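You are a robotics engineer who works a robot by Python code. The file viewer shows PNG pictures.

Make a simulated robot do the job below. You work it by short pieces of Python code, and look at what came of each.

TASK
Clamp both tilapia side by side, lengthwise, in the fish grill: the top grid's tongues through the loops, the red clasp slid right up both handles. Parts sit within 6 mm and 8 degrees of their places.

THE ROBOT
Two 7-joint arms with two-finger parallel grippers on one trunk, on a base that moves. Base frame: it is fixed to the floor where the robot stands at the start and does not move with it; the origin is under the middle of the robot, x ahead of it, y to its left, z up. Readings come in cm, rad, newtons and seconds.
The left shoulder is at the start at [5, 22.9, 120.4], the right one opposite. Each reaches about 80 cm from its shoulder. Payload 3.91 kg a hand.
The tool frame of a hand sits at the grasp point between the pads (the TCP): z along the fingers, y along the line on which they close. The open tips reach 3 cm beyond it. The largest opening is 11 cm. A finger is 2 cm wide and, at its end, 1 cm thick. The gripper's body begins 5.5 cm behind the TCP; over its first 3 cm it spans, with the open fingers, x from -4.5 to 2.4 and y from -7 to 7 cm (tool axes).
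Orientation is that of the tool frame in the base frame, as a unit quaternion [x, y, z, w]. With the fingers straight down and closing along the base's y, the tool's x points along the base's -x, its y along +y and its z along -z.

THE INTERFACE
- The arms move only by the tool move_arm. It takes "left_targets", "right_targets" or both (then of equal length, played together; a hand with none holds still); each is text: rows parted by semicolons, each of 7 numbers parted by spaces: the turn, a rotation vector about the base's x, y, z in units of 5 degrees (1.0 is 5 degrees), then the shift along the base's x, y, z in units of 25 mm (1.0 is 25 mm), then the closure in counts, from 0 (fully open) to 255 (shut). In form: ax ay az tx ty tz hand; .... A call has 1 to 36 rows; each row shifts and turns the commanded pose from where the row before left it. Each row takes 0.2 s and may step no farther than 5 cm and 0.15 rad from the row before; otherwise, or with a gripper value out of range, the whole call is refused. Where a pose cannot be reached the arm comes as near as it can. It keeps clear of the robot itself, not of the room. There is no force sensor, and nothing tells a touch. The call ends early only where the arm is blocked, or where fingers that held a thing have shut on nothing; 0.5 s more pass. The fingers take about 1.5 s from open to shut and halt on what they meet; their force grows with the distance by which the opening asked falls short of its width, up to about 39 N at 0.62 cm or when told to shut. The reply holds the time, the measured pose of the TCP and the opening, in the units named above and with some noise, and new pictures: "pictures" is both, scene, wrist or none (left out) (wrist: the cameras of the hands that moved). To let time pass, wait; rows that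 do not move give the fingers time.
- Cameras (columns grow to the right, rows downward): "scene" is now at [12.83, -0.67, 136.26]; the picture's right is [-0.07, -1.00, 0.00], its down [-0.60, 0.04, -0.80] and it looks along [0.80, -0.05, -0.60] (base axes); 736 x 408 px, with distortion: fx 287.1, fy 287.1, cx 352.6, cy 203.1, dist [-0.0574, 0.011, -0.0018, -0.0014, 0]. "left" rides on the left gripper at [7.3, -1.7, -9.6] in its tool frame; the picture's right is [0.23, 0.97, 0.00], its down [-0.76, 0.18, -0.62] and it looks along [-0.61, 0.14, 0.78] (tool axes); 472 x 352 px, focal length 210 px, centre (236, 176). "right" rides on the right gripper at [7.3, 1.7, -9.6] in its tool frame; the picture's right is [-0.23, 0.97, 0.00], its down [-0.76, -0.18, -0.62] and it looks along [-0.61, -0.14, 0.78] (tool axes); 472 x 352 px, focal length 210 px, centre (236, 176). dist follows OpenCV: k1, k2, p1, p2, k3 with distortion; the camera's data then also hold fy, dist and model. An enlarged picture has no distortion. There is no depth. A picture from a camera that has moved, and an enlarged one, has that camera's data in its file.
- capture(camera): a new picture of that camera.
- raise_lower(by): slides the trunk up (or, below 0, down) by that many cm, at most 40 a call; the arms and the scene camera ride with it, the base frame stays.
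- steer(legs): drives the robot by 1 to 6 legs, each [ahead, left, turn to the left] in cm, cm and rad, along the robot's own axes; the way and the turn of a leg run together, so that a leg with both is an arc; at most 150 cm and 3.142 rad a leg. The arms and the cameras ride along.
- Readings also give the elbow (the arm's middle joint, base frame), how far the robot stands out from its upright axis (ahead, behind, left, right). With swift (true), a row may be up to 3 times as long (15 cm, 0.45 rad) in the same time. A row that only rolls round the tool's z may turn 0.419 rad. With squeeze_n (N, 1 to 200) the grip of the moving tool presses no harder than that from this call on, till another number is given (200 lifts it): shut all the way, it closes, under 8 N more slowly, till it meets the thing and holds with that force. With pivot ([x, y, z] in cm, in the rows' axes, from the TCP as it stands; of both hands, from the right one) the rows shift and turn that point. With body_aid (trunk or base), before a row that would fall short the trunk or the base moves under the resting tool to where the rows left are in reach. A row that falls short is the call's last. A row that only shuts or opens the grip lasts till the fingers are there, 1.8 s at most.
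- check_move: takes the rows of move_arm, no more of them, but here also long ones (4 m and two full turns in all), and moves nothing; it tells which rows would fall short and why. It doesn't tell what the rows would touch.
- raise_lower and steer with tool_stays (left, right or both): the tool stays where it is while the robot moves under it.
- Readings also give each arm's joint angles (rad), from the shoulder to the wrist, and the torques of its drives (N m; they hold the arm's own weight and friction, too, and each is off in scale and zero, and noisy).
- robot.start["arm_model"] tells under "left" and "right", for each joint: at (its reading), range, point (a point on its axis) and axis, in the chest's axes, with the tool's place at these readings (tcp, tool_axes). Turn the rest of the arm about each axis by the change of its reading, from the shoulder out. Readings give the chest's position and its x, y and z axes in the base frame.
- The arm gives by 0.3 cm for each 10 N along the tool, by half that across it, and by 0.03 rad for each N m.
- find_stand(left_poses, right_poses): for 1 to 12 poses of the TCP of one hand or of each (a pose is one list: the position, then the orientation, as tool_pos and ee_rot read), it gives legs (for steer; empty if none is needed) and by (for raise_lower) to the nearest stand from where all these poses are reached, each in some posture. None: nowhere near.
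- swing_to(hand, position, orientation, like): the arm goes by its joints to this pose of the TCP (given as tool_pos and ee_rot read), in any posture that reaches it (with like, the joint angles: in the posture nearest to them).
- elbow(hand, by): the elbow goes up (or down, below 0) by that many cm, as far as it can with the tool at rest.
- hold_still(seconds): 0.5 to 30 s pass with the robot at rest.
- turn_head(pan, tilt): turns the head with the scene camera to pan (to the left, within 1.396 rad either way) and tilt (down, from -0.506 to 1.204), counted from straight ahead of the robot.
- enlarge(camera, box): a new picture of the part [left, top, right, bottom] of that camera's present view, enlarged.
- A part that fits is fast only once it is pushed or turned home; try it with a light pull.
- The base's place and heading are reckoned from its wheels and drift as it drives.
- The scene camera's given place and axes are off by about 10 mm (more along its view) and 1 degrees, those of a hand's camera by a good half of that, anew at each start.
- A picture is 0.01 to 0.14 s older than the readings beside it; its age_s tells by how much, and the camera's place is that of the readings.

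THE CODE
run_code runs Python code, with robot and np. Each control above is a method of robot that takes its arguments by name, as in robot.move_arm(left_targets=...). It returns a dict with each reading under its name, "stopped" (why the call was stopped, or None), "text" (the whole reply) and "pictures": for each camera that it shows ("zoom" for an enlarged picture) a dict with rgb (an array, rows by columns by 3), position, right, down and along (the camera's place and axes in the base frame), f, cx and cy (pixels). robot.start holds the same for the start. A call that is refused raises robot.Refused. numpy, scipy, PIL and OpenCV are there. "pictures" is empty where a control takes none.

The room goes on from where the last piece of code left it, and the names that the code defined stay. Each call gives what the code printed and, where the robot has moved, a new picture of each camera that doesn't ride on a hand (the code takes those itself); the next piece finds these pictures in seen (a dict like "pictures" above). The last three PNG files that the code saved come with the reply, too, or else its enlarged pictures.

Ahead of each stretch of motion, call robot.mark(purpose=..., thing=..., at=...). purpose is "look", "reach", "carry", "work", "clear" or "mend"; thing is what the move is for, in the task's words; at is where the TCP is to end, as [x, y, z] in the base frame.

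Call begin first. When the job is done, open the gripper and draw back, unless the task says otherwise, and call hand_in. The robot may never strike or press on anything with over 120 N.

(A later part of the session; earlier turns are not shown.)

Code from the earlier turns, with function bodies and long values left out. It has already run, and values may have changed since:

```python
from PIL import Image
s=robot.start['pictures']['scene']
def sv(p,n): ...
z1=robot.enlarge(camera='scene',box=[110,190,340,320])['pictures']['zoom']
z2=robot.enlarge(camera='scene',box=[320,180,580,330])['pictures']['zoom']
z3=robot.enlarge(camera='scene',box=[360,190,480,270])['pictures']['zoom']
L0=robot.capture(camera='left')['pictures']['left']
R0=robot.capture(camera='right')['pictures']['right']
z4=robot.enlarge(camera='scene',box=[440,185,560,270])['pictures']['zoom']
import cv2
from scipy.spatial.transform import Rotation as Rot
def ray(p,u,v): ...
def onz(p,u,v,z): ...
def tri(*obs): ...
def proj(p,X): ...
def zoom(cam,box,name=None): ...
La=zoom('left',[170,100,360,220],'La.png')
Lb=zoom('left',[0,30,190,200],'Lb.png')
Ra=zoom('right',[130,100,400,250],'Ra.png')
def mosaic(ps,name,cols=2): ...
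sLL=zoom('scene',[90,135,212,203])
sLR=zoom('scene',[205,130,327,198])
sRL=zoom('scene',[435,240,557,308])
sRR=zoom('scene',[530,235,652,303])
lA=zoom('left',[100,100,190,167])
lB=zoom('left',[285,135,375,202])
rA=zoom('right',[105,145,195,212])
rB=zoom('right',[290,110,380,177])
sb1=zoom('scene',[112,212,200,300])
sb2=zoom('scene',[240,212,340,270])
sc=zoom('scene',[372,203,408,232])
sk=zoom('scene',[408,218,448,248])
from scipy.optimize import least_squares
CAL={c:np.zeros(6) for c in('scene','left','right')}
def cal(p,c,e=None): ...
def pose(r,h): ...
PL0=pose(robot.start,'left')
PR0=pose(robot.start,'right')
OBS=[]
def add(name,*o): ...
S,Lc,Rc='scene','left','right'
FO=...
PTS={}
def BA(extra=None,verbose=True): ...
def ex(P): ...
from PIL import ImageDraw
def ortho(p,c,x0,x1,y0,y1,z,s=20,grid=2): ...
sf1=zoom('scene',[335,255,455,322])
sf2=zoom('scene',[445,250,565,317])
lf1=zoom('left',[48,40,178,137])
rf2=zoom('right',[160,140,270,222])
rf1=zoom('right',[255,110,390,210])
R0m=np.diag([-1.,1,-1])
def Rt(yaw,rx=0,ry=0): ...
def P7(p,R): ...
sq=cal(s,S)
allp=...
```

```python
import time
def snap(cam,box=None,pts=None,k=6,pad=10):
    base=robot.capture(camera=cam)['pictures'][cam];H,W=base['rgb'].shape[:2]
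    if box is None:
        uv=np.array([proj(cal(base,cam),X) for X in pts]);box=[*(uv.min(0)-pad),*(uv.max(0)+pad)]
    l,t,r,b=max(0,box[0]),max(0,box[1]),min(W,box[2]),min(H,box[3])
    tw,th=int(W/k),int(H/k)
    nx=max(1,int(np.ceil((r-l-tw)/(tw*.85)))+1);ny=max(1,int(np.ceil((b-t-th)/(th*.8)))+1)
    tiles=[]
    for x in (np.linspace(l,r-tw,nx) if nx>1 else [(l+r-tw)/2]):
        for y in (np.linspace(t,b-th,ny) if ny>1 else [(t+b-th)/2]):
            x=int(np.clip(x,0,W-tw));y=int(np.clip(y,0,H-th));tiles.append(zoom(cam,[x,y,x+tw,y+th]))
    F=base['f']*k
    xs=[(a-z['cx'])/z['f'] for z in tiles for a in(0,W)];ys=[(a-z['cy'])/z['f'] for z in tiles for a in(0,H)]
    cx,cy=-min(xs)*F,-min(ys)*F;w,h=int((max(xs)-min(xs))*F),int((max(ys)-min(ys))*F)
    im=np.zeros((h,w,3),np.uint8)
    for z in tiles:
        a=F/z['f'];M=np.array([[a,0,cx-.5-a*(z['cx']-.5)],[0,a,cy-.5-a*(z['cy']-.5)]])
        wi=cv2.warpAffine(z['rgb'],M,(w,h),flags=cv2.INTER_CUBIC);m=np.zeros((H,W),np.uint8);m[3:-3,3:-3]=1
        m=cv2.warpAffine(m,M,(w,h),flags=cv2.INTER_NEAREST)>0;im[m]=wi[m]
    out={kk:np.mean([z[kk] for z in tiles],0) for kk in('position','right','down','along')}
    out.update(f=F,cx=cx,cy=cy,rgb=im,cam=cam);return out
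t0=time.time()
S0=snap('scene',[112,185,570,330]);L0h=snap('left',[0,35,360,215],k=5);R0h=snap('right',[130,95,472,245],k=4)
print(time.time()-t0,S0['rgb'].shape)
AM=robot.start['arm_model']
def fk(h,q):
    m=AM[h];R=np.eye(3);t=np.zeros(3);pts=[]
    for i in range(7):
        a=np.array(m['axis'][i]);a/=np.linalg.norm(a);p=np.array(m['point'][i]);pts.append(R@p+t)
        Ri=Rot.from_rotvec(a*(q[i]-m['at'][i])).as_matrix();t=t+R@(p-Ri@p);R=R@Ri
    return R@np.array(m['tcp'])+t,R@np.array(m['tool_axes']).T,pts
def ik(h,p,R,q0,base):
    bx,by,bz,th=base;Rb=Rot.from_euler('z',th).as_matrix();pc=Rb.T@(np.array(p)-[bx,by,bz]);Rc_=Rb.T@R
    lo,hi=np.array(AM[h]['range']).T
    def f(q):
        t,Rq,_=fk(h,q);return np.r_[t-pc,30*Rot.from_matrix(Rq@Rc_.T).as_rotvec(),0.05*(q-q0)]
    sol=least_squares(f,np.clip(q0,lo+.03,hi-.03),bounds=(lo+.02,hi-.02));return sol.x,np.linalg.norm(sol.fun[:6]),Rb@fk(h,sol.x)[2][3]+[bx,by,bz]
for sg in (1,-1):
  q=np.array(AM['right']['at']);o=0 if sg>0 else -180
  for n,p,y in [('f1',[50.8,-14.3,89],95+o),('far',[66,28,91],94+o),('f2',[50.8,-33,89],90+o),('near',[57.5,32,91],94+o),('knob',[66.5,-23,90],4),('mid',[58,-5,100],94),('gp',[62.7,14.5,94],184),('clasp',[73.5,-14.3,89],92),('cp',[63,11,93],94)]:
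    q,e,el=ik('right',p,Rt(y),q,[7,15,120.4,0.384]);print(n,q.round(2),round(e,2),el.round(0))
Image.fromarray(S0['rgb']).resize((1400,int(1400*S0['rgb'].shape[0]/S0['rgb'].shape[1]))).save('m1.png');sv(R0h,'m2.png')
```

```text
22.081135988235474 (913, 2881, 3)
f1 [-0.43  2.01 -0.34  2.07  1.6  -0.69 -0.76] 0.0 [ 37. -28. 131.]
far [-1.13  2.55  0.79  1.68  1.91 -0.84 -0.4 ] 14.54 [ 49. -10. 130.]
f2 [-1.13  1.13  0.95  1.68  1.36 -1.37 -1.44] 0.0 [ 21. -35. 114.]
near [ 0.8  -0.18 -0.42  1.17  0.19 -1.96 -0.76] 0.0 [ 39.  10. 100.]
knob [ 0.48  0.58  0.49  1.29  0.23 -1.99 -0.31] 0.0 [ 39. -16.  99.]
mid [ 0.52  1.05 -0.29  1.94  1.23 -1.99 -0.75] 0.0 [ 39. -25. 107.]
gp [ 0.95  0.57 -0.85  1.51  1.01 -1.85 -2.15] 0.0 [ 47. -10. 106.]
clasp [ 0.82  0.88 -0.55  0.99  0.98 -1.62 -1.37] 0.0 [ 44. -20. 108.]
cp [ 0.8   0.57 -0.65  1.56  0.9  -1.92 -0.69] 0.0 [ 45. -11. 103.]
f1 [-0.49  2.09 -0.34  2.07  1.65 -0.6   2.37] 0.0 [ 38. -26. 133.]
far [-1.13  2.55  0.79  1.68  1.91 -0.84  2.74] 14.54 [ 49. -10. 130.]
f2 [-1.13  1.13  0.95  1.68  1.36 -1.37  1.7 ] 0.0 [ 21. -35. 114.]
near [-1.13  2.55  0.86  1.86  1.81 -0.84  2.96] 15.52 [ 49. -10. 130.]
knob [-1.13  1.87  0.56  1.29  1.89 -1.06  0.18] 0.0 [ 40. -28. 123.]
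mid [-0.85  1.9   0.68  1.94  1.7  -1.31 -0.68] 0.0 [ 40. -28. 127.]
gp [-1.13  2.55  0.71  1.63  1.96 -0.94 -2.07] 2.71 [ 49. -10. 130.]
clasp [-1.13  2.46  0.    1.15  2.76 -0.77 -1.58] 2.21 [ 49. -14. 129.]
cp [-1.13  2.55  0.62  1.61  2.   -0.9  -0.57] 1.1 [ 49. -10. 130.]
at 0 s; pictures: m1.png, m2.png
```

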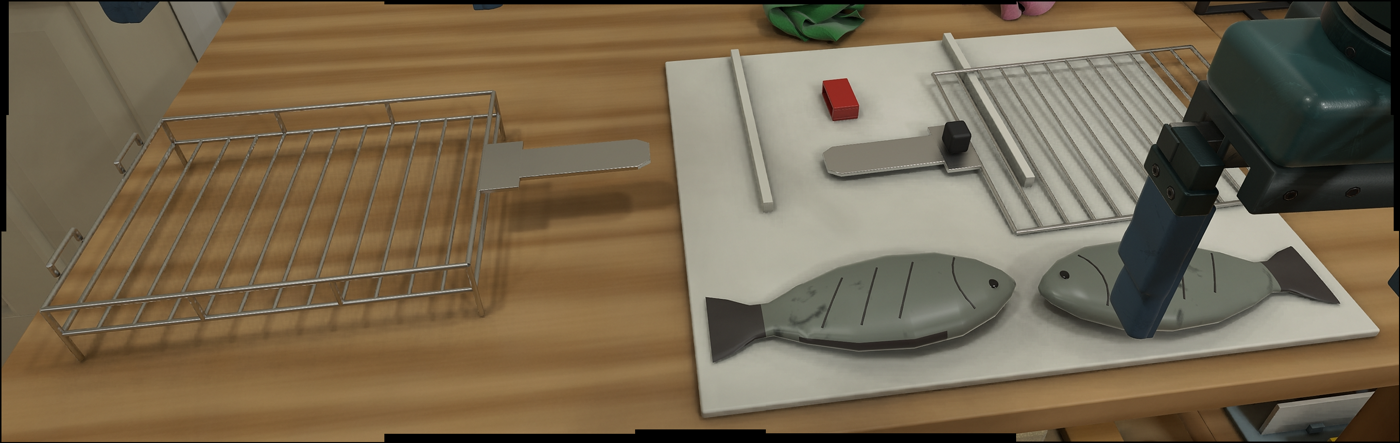

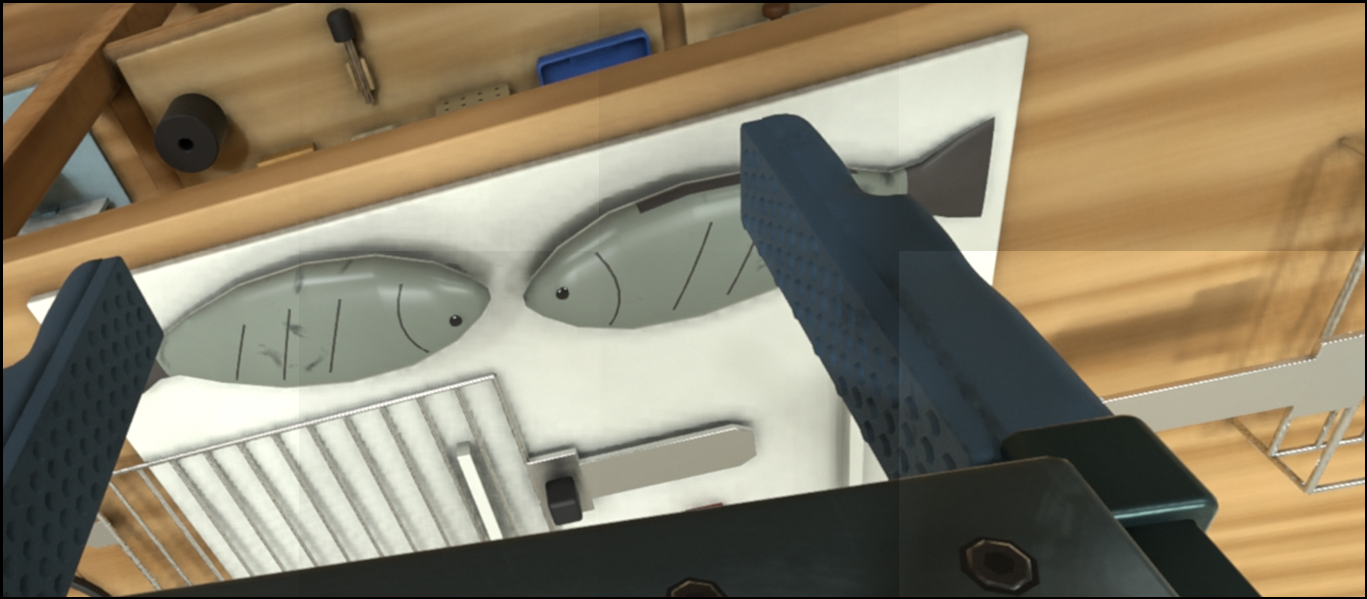

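```python
B1=[7,15,120.4,0.384]
qn=np.array([1.5,0.6,-1.1,1.5,1.3,-1.5,-0.8])
for n,p,y in [('f2up',[50.8,-33,103],90),('f2',[50.8,-33,89],90),('farup',[66,32,100],94),('far',[66,32,91],94),('f1',[50.8,-14.3,89],95),('near',[57.5,26,91],94),('knob',[66.5,-23,90],4),('mid',[58,-5,100],94),('gp',[62.7,14.5,94],184),('clasp',[73.5,-14.3,89],92),('cp',[63,11,93],94),('clasp',[73.5,-14.3,89],-88),('cp',[63,11,93],-86)]:
    q,e,el=ik('right',p,Rt(y),qn if y>0 else np.r_[qn[:6],2],B1);print(n,q.round(2),round(e,2),el.round(0))
q0=np.array(AM['right']['at']);Rb=Rot.from_euler('z',B1[3]).as_matrix()
for qq in (qn,np.array([0.8,1.2,-0.5,1.6,1.4,-1.5,-1.4])):
  q1,e,el=ik('right',[50.8,-33,103],Rt(90),qq,B1);print(q1.round(2),e,el)
  for a in np.linspace(0,1,7):
    t,R,pts=fk('right',q0+(q1-q0)*a);print((Rb@t+B1[:3]).round(0),(Rb@R[:,2]).round(2),(Rb@pts[3]+B1[:3]).round(0))
```

```text
f2up [ 1.46  2.   -1.46  1.76  1.62 -1.57 -1.42] 0.0 [ 21. -35. 122.]
f2 [ 1.24  1.89 -1.76  1.68  1.63 -1.06 -1.42] 0.0 [ 25. -35. 123.]
farup [ 1.44  0.05 -1.26  0.72  1.26 -1.66 -0.62] 0.0 [ 49.   8. 117.]
far [ 1.3   0.01 -1.3   0.61  1.2  -1.5  -0.68] 0.0 [ 47.   9. 113.]
f1 [ 1.1   1.66 -1.56  2.07  1.37 -1.15 -0.81] 0.0 [ 31. -33. 121.]
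near [ 1.19  0.38 -1.34  1.4   1.21 -1.6  -0.28] 0.0 [ 49.  -3. 110.]
knob [ 1.07  1.37 -1.32  1.29  1.55 -1.31  0.22] 0.0 [ 38. -29. 117.]
mid [ 1.25  1.34 -1.26  1.94  1.51 -1.6  -0.67] 0.0 [ 39. -29. 118.]
gp [ 1.28  0.7  -1.38  1.51  1.35 -1.56 -2.03] 0.0 [ 49. -12. 114.]
clasp [ 1.11  1.02 -1.21  0.99  1.39 -1.41 -1.28] 0.0 [ 45. -22. 113.]
cp [ 1.19  0.78 -1.28  1.56  1.3  -1.58 -0.52] 0.0 [ 48. -15. 112.]
clasp [ 1.1   1.02 -1.2   0.99  1.39 -1.42  1.86] 0.0 [ 45. -22. 113.]
cp [ 1.17  0.78 -1.26  1.56  1.29 -1.59  2.62] 0.0 [ 48. -15. 112.]
[ 1.46  2.   -1.46  1.76  1.62 -1.57 -1.42] 0.00018095701469606962 [ 20.83634377 -35.3883777  121.85643234]
[ 48.   5. 110.] [-0.  0. -1.] [ 38. -22. 139.]
[ 53.  -3. 113.] [ 0.13 -0.07 -0.99] [ 33. -25. 139.]
[ 55. -12. 116.] [ 0.19 -0.11 -0.98] [ 28. -29. 138.]
[ 55. -20. 115.] [ 0.19 -0.13 -0.97] [ 24. -31. 135.]
[ 53. -27. 113.] [ 0.15 -0.1  -0.98] [ 22. -33. 131.]
[ 52. -31. 108.] [ 0.08 -0.06 -0.99] [ 21. -35. 126.]
[ 51. -33. 103.] [-0. -0. -1.] [ 21. -35. 122.]
[ 0.93  2.06 -1.19  1.76  1.82 -1.33 -1.46] 0.00017676402383352445 [ 21.525195   -34.27019196 128.70289854]
[ 48.   5. 110.] [-0.  0. -1.] [ 38. -22. 139.]
[ 52.  -1. 112.] [ 0.08 -0.04 -1.  ] [ 35. -24. 139.]
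[ 55.  -9. 113.] [ 0.12 -0.06 -0.99] [ 31. -27. 139.]
[ 56. -16. 113.] [ 0.13 -0.08 -0.99] [ 28. -29. 137.]
[ 55. -23. 111.] [ 0.11 -0.07 -0.99] [ 25. -31. 135.]
[ 53. -29. 108.] [ 0.06 -0.04 -1.  ] [ 23. -33. 132.]
[ 51. -33. 103.] [-0. -0. -1.] [ 22. -34. 129.]
at 0 s; pictures: none, as the robot has not moved
```

```python
def show(r):
    for k in('stopped','t','left_tool_pos','left_ee_rot','right_tool_pos','right_ee_rot','right_finger_gap','right_joint angles','right_joint torques','right_elbow','robot x, y, heading','chest position'): print(k,r.get(k))
robot.mark(purpose='reach',thing='right-hand tilapia',at=[50.8,-33,89])
r=robot.steer(legs=[[10.5,16.4,0.40]]);show(r)
r=robot.turn_head(pan=-0.66,tilt=0.72);print(r['text'])
cur=r
```

```text
stopped None
t 2.4
left_tool_pos [39.07, 44.98, 123.31]
left_ee_rot [-0.197, 0.98, 0.0, 0.0]
right_tool_pos [47.68, 9.01, 110.46]
right_ee_rot [-0.196, 0.981, 0.0, 0.0]
right_finger_gap 10.97
right_joint angles [-0.431, 2.279, 0.578, 2.232, 2.11, -1.222, 0.918]
right_joint torques [8.47, 5.01, 5.38, -2.82, 0.11, -0.05, 0.08]
right_elbow [38.45, -18.28, 138.92]
robot x, y, heading [6.76, 18.21, 0.39]
chest position [6.99, 18.12, 120.44]
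t: 3.8
left_tool_pos: [39.08, 44.98, 123.32]
left_ee_rot: [-0.197, 0.98, 0.0, 0.0]
left_finger_gap: 11.01
left_joint angles: [1.951, 0.581, -1.335, 1.737, -1.157, 1.937, -1.869]
left_joint torques: [10.74, -0.81, 5.93, -2.37, -0.02, 0.01, -0.04]
left_elbow: [19.88, 65.04, 130.86]
right_tool_pos: [47.7, 9.03, 110.46]
right_ee_rot: [-0.196, 0.981, 0.0, 0.0]
right_finger_gap: 10.97
right_joint angles: [-0.431, 2.279, 0.578, 2.232, 2.11, -1.222, 0.918]
right_joint torques: [8.29, 5.48, 5.17, -2.75, 0.14, -0.04, 0.06]
right_elbow: [38.71, -18.37, 138.72]
trunk travel left (down, up): [-42.4, 7.9]
robot x, y, heading: [6.76, 18.24, 0.39]
stands out: [44.3, 29.5, 44.9, 53.0]
chest position: [7.0, 18.12, 120.44]
chest axes: [[0.9231, 0.3845, 0.0], [-0.3845, 0.9231, 0.0], [0.0, 0.0, 1.0]]
head pan, tilt: [-0.658, 0.719]
at 4 s; pictures: scene
```

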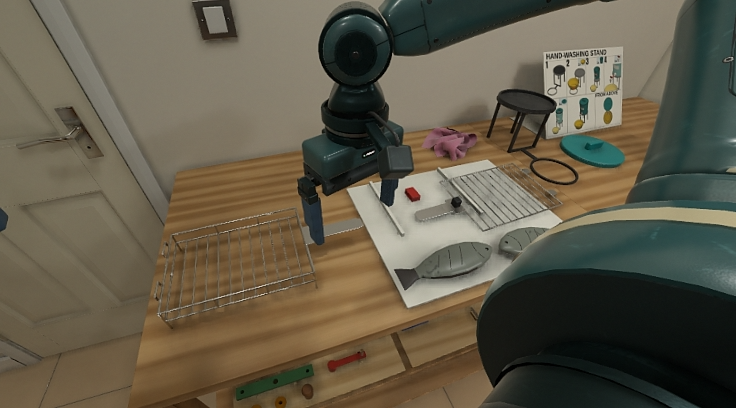

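```python
BK=[[x,y,z] for x in(49,74) for y in(1,47) for z in(85,93)]
TR=[[x,y,86] for x in(43,84) for y in(3,-57)]
S1=snap('scene',pts=BK+TR);L1=snap('left',pts=BK,k=5);R1=snap('right',[0,0,472,260],k=3)
sv(L1,'m1.png');sv(R1,'m2.png')
def crop(p,X,w=200,h=None,sc=1,marks=()):
    h=h or w;u,v=proj(cal(p,p['cam']),X);l,t=int(u-w/2),int(v-h/2)
    im=Image.fromarray(p['rgb']).crop((l,t,l+w,t+h)).resize((int(w*sc),int(h*sc)),Image.BICUBIC)
    q=dict(p);q.update(f=p['f']*sc,cx=(p['cx']-l)*sc,cy=(p['cy']-t)*sc)
    d=ImageDraw.Draw(im)
    for M in marks:
        a,b=proj(cal(q,q['cam']),M);d.ellipse([a-2,b-2,a+2,b+2],outline=(0,255,0))
    q['rgb']=np.array(im);return q
g1=crop(S1,[68,-38,86],1100,560,1.3);sv(g1,'m3.png')
```

```text
at 4 s; pictures: m1.png, m2.png, m3.png
```

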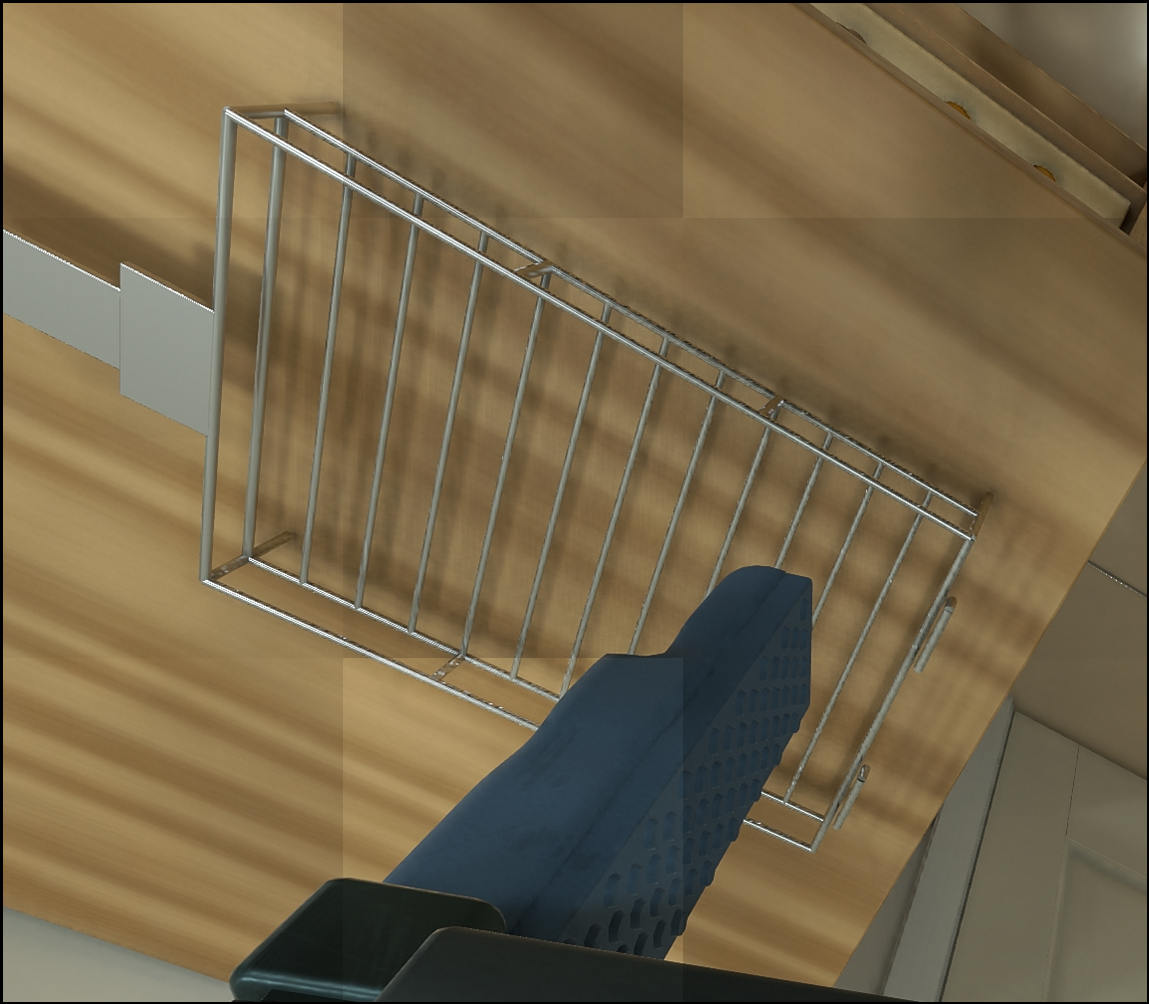

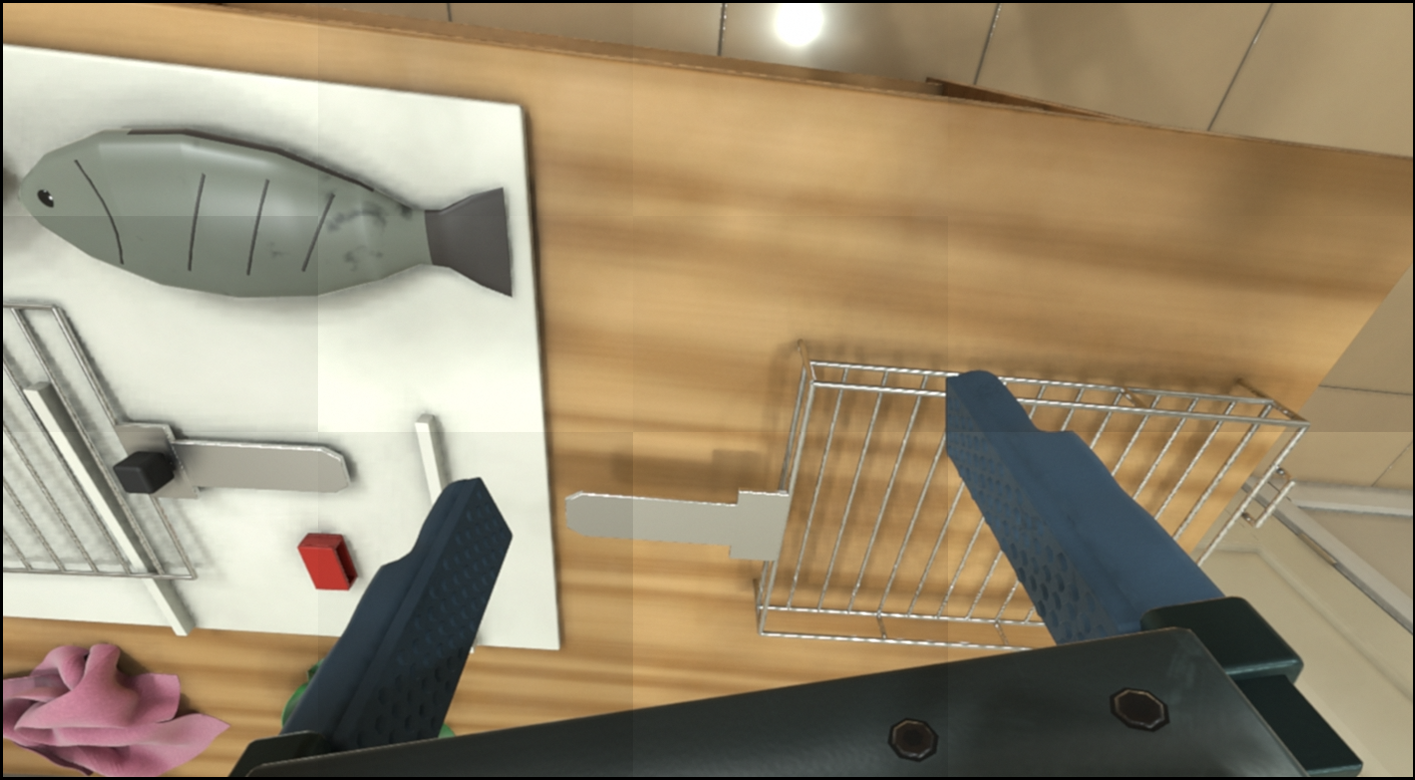

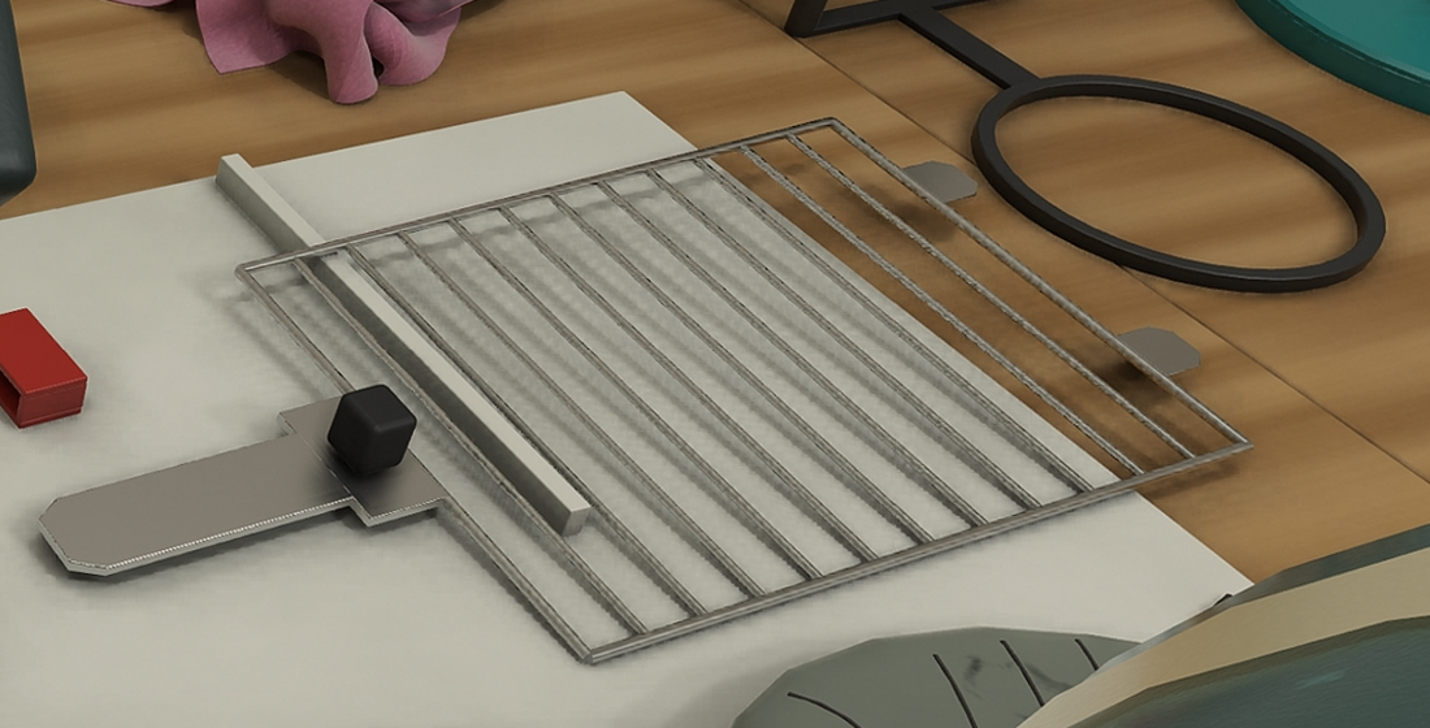

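```python
b1=crop(S1,[60,22,89],1450,820,1);sv(b1,'m1.png')
g0=crop(S0,[66,-29,86],1000,560,1.4);sv(g0,'m2.png')
f1=crop(S1,[50,-12,86],1050,560,1.3);sv(f1,'m3.png')
```

```text
at 4 s; pictures: m1.png, m2.png, m3.png
```

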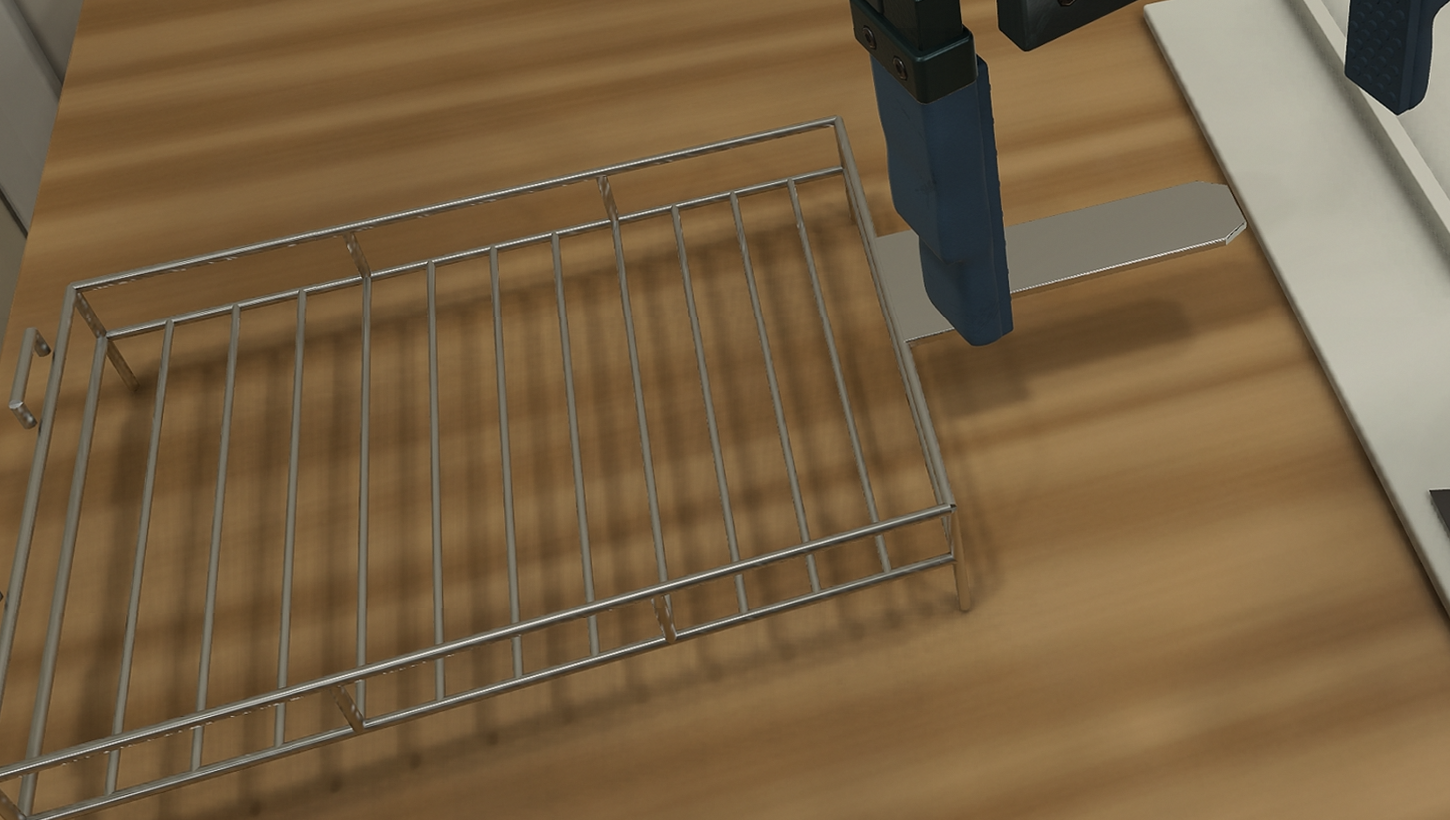

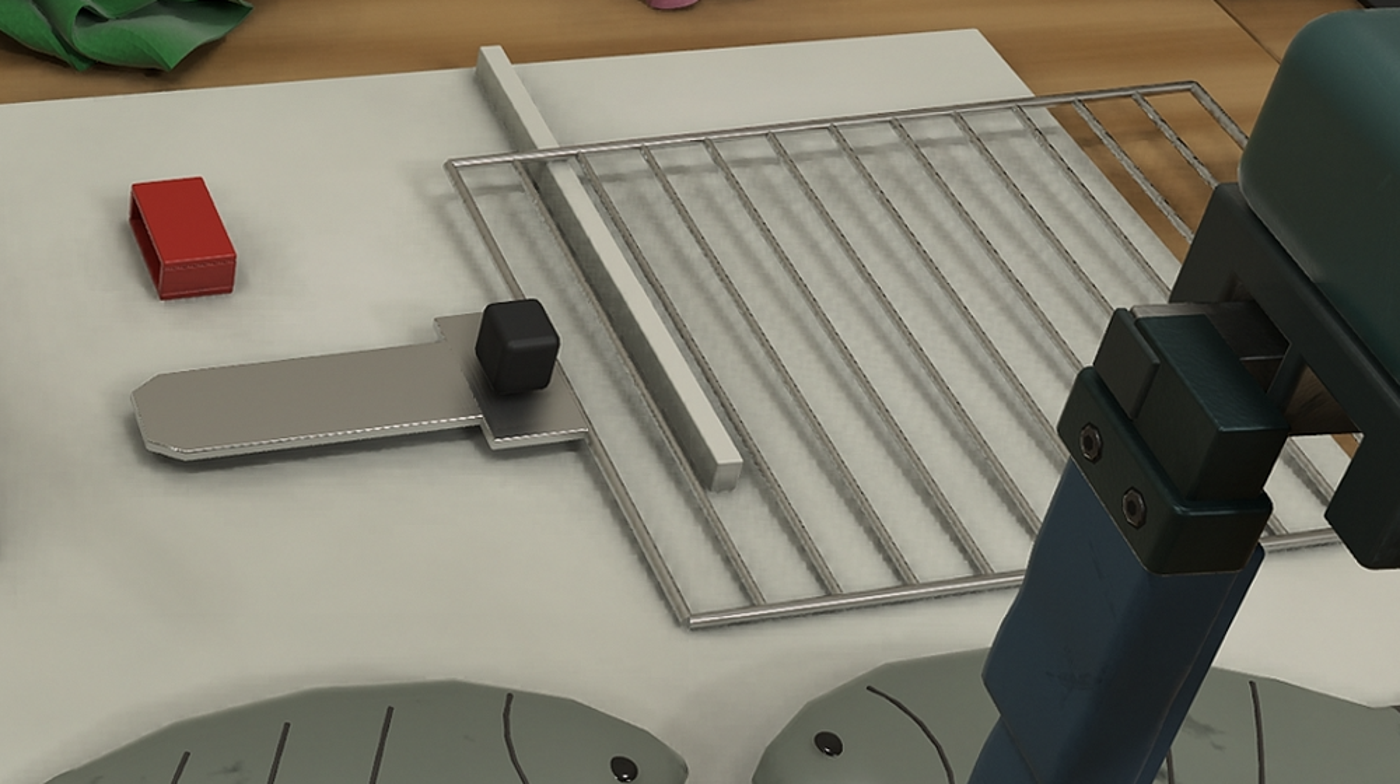

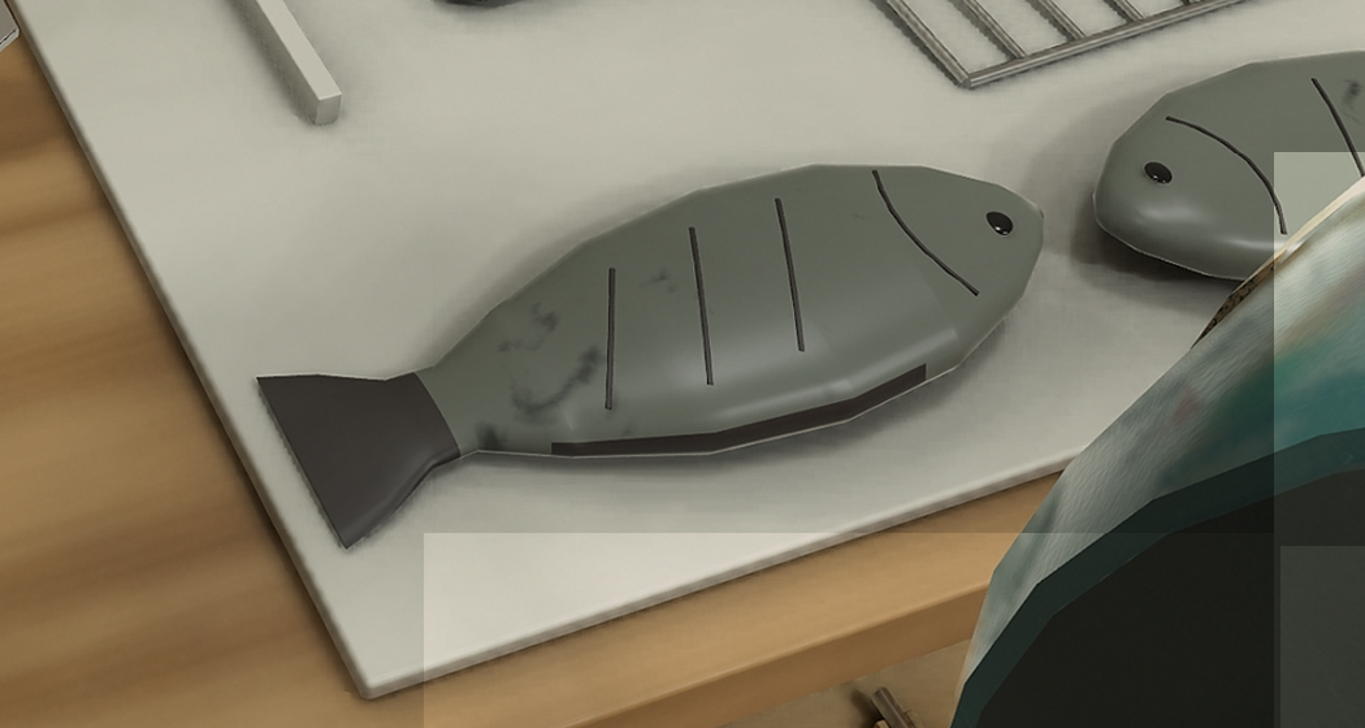

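```python
for p in (s,z1,z2,z3,z4,L0,R0,La,Lb,Ra,sLL,sLR,sRL,sRR,lA,lB,rA,rB,sb1,sb2,sc,sk,sf1,sf2,lf1,rf1,rf2,S0,L0h,R0h,g0): p['old']=True
ODO=np.zeros(3)
def cal(p,c=None,e=None,odo=None):
    c=c or p['cam'];e=CAL[c] if e is None else e;odo=ODO if odo is None else odo
    if '_R' not in p:
        U,_,Vt=np.linalg.svd(np.array([p['right'],p['down'],p['along']]).T);p['_R']=U@Vt
    R=p['_R'];R2=R@cv2.Rodrigues(np.array(e[:3]))[0];t=np.array(p['position'])+R@e[3:]
    if p.get('old'):
        c_,s_=np.cos(odo[2]),np.sin(odo[2]);Z=np.array([[c_,-s_,0],[s_,c_,0],[0,0,1]]);R2=Z@R2;t=Z@t+[odo[0],odo[1],0]
    q=dict(p);q['position']=t;q['right'],q['down'],q['along']=R2.T
    return q
def BA(extra=None,verbose=True):
    names=sorted({o[4] for o in OBS});names=[n for n in names if sum(o[4]==n for o in OBS)>1]
    X0=[tri(*[(cal(o[1],o[0]),o[2],o[3]) for o in OBS if o[4]==n])[0] for n in names]
    obs=[o for o in OBS if o[4] in names]
    def unpack(x): return {c:x[6*i:6*i+6] for i,c in enumerate(CAL)},x[18:21],x[21:24],dict(zip(names,x[24:].reshape(-1,3)))
    def f(x):
        E,g,od,P=unpack(x);r=[];cc={}
        for c,p,u,v,n in obs:
            if id(p) not in cc: cc[id(p)]=cal(p,c,E[c],od)
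            r+=list((proj(cc[id(p)],P[n])-[u,v])/np.hypot(1.0,p['f']*0.001))
        for c,p,u,v,(t,R),sx,sy,gap in FO:
            X=t+R@np.array([sx*(1+g[0]),sy*(gap/2+g[1]),3+g[2]]);d=np.linalg.norm(X-p['position'])
            r+=list((proj(cal(p,c,E[c],np.zeros(3)),X)-[u,v])/(p['f']*0.06/d))
        for c in E:
            k=1 if c=='scene' else .6
            r+=list(E[c][:3]/(0.012*k))+list(E[c][3:]/(np.array([.7,.7,1.2])*k))
        r+=list(g/0.1)+list(od/[.5,.5,.01])
        if extra: r+=list(extra(P))
        return np.array(r)
    sol=least_squares(f,np.concatenate([CAL[c] for c in CAL]+[np.zeros(3),ODO]+X0));E,g,od,P=unpack(sol.x)
    for c in E: CAL[c]=E[c].copy()
    PTS.update(P);ODO[:]=od;sd=np.sqrt(np.diag(np.linalg.inv(sol.jac.T@sol.jac)))
    print('cost',round(sol.cost,1),len(sol.fun),'g',g.round(2),'odo',od.round(3))
    for c in E: print(c,np.degrees(E[c][:3]).round(2),E[c][3:].round(2))
    if verbose:
        for i,n in enumerate(names): print(n,P[n].round(2),sd[24+3*i:27+3*i].round(2),[ (o[0][0],o[2],np.round(sol.fun[2*k:2*k+2],1).tolist()) for k,o in enumerate(obs) if o[4]==n and np.abs(sol.fun[2*k:2*k+2]).max()>1.8])
        print('fingers',sol.fun[2*len(obs):2*len(obs)+2*len(FO)].round(1))
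def addp(p,c=None,**k):
    for n,(u,v) in k.items(): OBS.append((c or p['cam'],p,u,v,n))
addp(L1,bTNR=(230,112),bTFR=(206,579),bTNL=(971,538),bTFL=(813,849),bBNR=(283,111),bBFR=(249,558),bBNL=(979,516),bBFL=(825,820),bFNR=(338,108),bFNL=(988,495),bShN=(122,263),bShF=(121,394))
addp(R1,trayNL=(521,105),trayFL=(559,649),eye1=(45,198),gridNL=(54,306),gridFL=(194,577),bTNR=(810,382),bTFR=(761,633),bTNL=(1306,424),bBNR=(806,362),bBFR=(758,606),bBNL=(1270,402),bFNR=(802,342),bFNL=(1239,383),bShN=(739,491),bShF=(729,558),
     t1N=(502,188),t1F=(512,296),s1N=(203,175),s1F=(190,269),cNL=(329,535),cNR=(298,535),cFL=(349,590),cFR=(319,589),gShN=(168,425),gShF=(196,499),gTipN=(323,447),gTipF=(333,492),bTipN=(583,493))
addp(b1,bTNR=(951,510),bTFR=(837,121),bTFL=(72,289),bBNR=(957,557),bBFR=(845,171),bBFL=(103,338),bFNR=(965,609),trayFL=(1144,7),bTipN=(1225,240))
addp(f1,trayNL=(367,688),eye1=(999,223),eye2=(1158,172),gridNL=(968,82),t1N=(346,548),t1F=(257,378),s1N=(802,350),s1F=(778,199),g2F=(1167,118),g2N=(1283,233),s2F=(1314,79))
addp(g1,gridFL=(240,269),gridFR=(833,121),gridNR=(1247,444),trayFR=(624,92),cNL=(19,399),cNR=(87,376),cFR=(26,308),gShN=(367,517),gShF=(279,413),gTipN=(105,567),gTipF=(56,499))
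addp(g0,gridFL=(449,163),gridFR=(1194,85),trayFR=(976,29),cNL=(160,263),cNR=(236,254),cFL=(132,184),cFR=(202,177),gShN=(493,438),gShF=(434,319),gTipN=(184,451),gTipF=(159,375),g2F=(868,688))
addp(sf1,S,t1N=(68,314),t1F=(53,182),s1N=(446,224),s1F=(472,111))
addp(sf2,S,g2N=(936-736,218))
addp(R0h,g2N=(401,285),g2F=(428,352),s2F=(331,372),t1N=(994,118),t1F=(981,216))
addp(sb2,S,bShN=(1028-736,249),bShF=(1038-736,142),bTipN=(1314-736,201))
PR1=pose(cur,'right');PL1=pose(cur,'left')
FO+=[(S,b1,1013,331,PR1,1,1,11),(S,b1,1397,115,PR1,1,-1,11),(S,b1,1344,75,PR1,-1,-1,11)]
def ex(P):
    r=[]
    for grp in(['trayNL','trayNR','trayFL','trayFR'],['bTNR','bTFR','bTNL','bTFL'],['bFNR','bFNL'],['bBNR','bBNL','bBFL','bBFR']):
        z=np.array([P[n][2] for n in grp]);r+=list((z-z.mean())/0.05)
    return r
BA(ex)
mosaic([ortho(S0,S,43,57,-26,0,87),ortho(S0,S,44,58,-49,-23,87),ortho(R1,Rc,43,57,-26,0,87),ortho(R0h,Rc,44,58,-49,-23,87)],'m1.png')
```

```text
cost 106.3 330 g [-0.05  0.05  0.07] odo [-0.081  0.191 -0.   ]
scene [-0.25 -0.08  0.09] [-0.16 -1.05  1.07]
left [ 0.8   0.08 -0.08] [-0.37  0.47 -0.48]
right [0.09 0.01 0.26] [ 0.   -0.39 -0.62]
bBFL [69.55 43.43 88.11] [0.15 0.09 0.16] []
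bBFR [71.39 16.75 88.09] [0.15 0.06 0.16] []
bBNL [50.78 42.1  88.1 ] [0.09 0.07 0.16] []
bBNR [52.61 15.4  88.11] [0.09 0.04 0.16] []
bFNL [50.78 42.14 85.26] [0.1  0.08 0.17] []
bFNR [52.57 15.44 85.22] [0.1  0.04 0.17] []
bShF [64.81 13.27 90.8 ] [0.13 0.05 0.16] []
bShN [59.73 12.91 90.81] [0.11 0.05 0.16] []
bTFL [69.6  43.45 90.6 ] [0.15 0.09 0.15] []
bTFR [71.45 16.7  90.61] [0.14 0.05 0.15] []
bTNL [50.75 42.21 90.62] [0.09 0.07 0.15] []
bTNR [52.63 15.31 90.6 ] [0.09 0.04 0.15] []
bTipN [61.52  4.   90.52] [0.24 0.06 0.29] []
cFL [ 75.4  -12.85  87.11] [0.38 0.17 0.34] []
cFR [ 75.99 -15.31  86.76] [0.34 0.18 0.31] []
cNL [ 69.97 -12.69  87.98] [0.28 0.15 0.29] [('r', 329, [1.3, 4.9]), ('s', 19, [4.2, 1.2]), ('s', 160, [-1.6, 2.8])]
cNR [ 70.81 -15.28  87.51] [0.28 0.17 0.28] [('r', 298, [-1.6, 5.2]), ('s', 87, [0.8, 3.1]), ('s', 236, [-1.2, 2.5])]
eye1 [ 50.32 -21.03  88.4 ] [0.09 0.11 0.17] []
eye2 [ 50.78 -26.35  88.25] [0.13 0.14 0.2 ] []
g2F [ 52.52 -28.06  88.13] [0.13 0.12 0.19] []
g2N [ 48.17 -28.37  88.12] [0.11 0.12 0.19] []
gShF [ 68.48 -21.18  86.9 ] [0.24 0.18 0.26] []
gShN [ 63.63 -21.72  86.31] [0.19 0.17 0.24] []
gTipF [ 66.67 -12.36  86.77] [0.25 0.14 0.28] []
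gTipN [ 63.54 -12.55  86.56] [0.22 0.14 0.27] []
gridFL [ 75.65 -23.46  87.17] [0.3  0.21 0.28] []
gridFR [ 78.28 -50.31  87.02] [0.46 0.44 0.39] []
gridNL [ 56.91 -25.4   85.86] [0.12 0.13 0.19] []
s1F [ 52.77 -15.88  88.08] [0.12 0.12 0.21] []
s1N [ 48.32 -13.98  87.89] [0.1  0.11 0.2 ] []
s2F [ 52.78 -33.25  88.01] [0.14 0.15 0.2 ] []
t1F [52.44 -0.83 85.79] [0.1  0.06 0.17] []
t1N [47.17 -1.14 85.77] [0.08 0.06 0.17] []
trayFL [81.31  2.07 85.55] [0.24 0.09 0.19] []
trayFR [ 84.08 -45.56  85.55] [0.27 0.24 0.19] []
trayNL [43.65 -0.25 85.55] [0.08 0.06 0.18] []
trayNR [ 46.58 -47.97  85.55] [0.13 0.19 0.19] []
fingers [-0.2  0.  -0.1 -1.2 -0.5 -0.2  0.4 -0.3  0.3 -0.  -0.3  0.4 -0.6  0.6
 -0.7  0.2  0.2  0.4  0.1 -0.   0.2 -0.1 -0.1 -0.2  0.2  0.3  0.   0.4
  0.2  0.9 -0.5  1.3 -0.2  1.1]
at 4 s; pictures: m1.png
```

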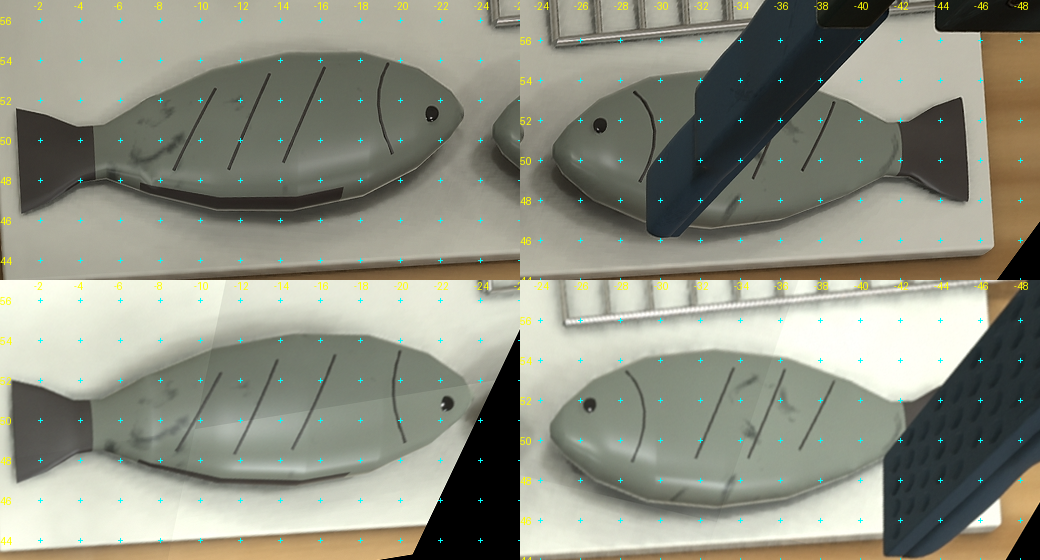

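```python
OBS[:]=[o for o in OBS if o[4] not in('cNL','cNR','cFL','cFR')]
BA(ex)
P=PTS
BC=np.mean([P[n] for n in('bTNR','bTFR','bTNL','bTFL')],0)
eu=(P['bTNL']+P['bTFL']-P['bTNR']-P['bTFR'])/2;ev=(P['bTFR']+P['bTFL']-P['bTNR']-P['bTNL'])/2
print(BC,np.linalg.norm(eu),np.linalg.norm(ev),np.degrees(np.arctan2(-eu[0],eu[1])),np.degrees(np.arctan2(ev[1],ev[0])))
mosaic([ortho(S0,S,43,57,-26,0,86.8,s=28,grid=1),ortho(S0,S,44,58,-49,-23,86.8,s=28,grid=1),ortho(R1,Rc,43,57,-26,0,86.8,s=28,grid=1),ortho(R0h,Rc,44,58,-49,-23,86.8,s=28,grid=1)],'m1.png')
```

```text
cost 47.7 308 g [-0.05  0.06  0.07] odo [-0.069  0.205 -0.   ]
scene [-0.23 -0.11  0.1 ] [-0.14 -1.03  1.05]
left [ 0.84  0.1  -0.06] [-0.38  0.48 -0.52]
right [0.21 0.08 0.33] [-0.03 -0.35 -0.64]
bBFL [69.47 43.41 88.19] [0.15 0.09 0.16] []
bBFR [71.29 16.76 88.17] [0.15 0.06 0.16] []
bBNL [50.72 42.09 88.18] [0.09 0.07 0.16] []
bBNR [52.55 15.41 88.19] [0.09 0.04 0.16] []
bFNL [50.71 42.12 85.35] [0.1  0.08 0.17] [('r', 1239, [-0.9, -1.9])]
bFNR [52.5  15.45 85.31] [0.1  0.04 0.17] []
bShF [64.73 13.28 90.86] [0.13 0.05 0.16] []
bShN [59.66 12.93 90.87] [0.11 0.05 0.16] []
bTFL [69.52 43.43 90.68] [0.15 0.09 0.15] []
bTFR [71.36 16.71 90.68] [0.15 0.05 0.15] []
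bTNL [50.7 42.2 90.7] [0.09 0.07 0.15] []
bTNR [52.57 15.32 90.67] [0.09 0.04 0.15] []
bTipN [61.4   4.03 90.64] [0.24 0.06 0.28] []
eye1 [ 50.26 -20.97  88.46] [0.09 0.11 0.17] []
eye2 [ 50.73 -26.29  88.31] [0.13 0.14 0.2 ] []
g2F [ 52.48 -28.    88.16] [0.13 0.12 0.19] []
g2N [ 48.14 -28.31  88.16] [0.11 0.12 0.19] []
gShF [ 68.38 -21.09  86.97] [0.23 0.18 0.26] []
gShN [ 63.53 -21.62  86.39] [0.19 0.17 0.24] [('r', 168, [-1.1, 1.9])]
gTipF [ 66.55 -12.28  86.87] [0.25 0.14 0.28] []
gTipN [ 63.43 -12.47  86.67] [0.22 0.14 0.27] []
gridFL [ 75.56 -23.38  87.21] [0.3  0.21 0.28] []
gridFR [ 78.2  -50.19  87.09] [0.46 0.45 0.39] []
gridNL [ 56.84 -25.33  85.91] [0.12 0.13 0.19] []
s1F [ 52.7  -15.8   88.17] [0.12 0.12 0.21] []
s1N [ 48.25 -13.91  87.98] [0.1  0.11 0.2 ] []
s2F [ 52.74 -33.19  88.02] [0.14 0.15 0.2 ] []
t1F [52.37 -0.79 85.88] [0.1  0.06 0.17] []
t1N [47.11 -1.1  85.86] [0.09 0.06 0.17] []
trayFL [81.14  2.12 85.66] [0.25 0.09 0.19] []
trayFR [ 83.97 -45.41  85.65] [0.27 0.24 0.19] []
trayNL [43.59 -0.21 85.65] [0.08 0.06 0.18] []
trayNR [ 46.49 -47.81  85.65] [0.13 0.19 0.19] []
fingers [-0.  -0.   0.  -1.2 -0.4 -0.2  0.1 -0.5  0.4 -0.2 -0.3  0.2 -0.5  0.7
 -0.6  0.2  0.1  0.4  0.  -0.1  0.3 -0.2  0.  -0.2  0.2 -0.   0.1  0.1
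  0.1  0.8 -0.4  1.2 -0.1  0.9]
[61.03657276 29.41500892 90.68129557] 26.862201633723434 18.84934948141789 3.96547344563444 3.9913821279969324
at 4 s; pictures: m1.png
```

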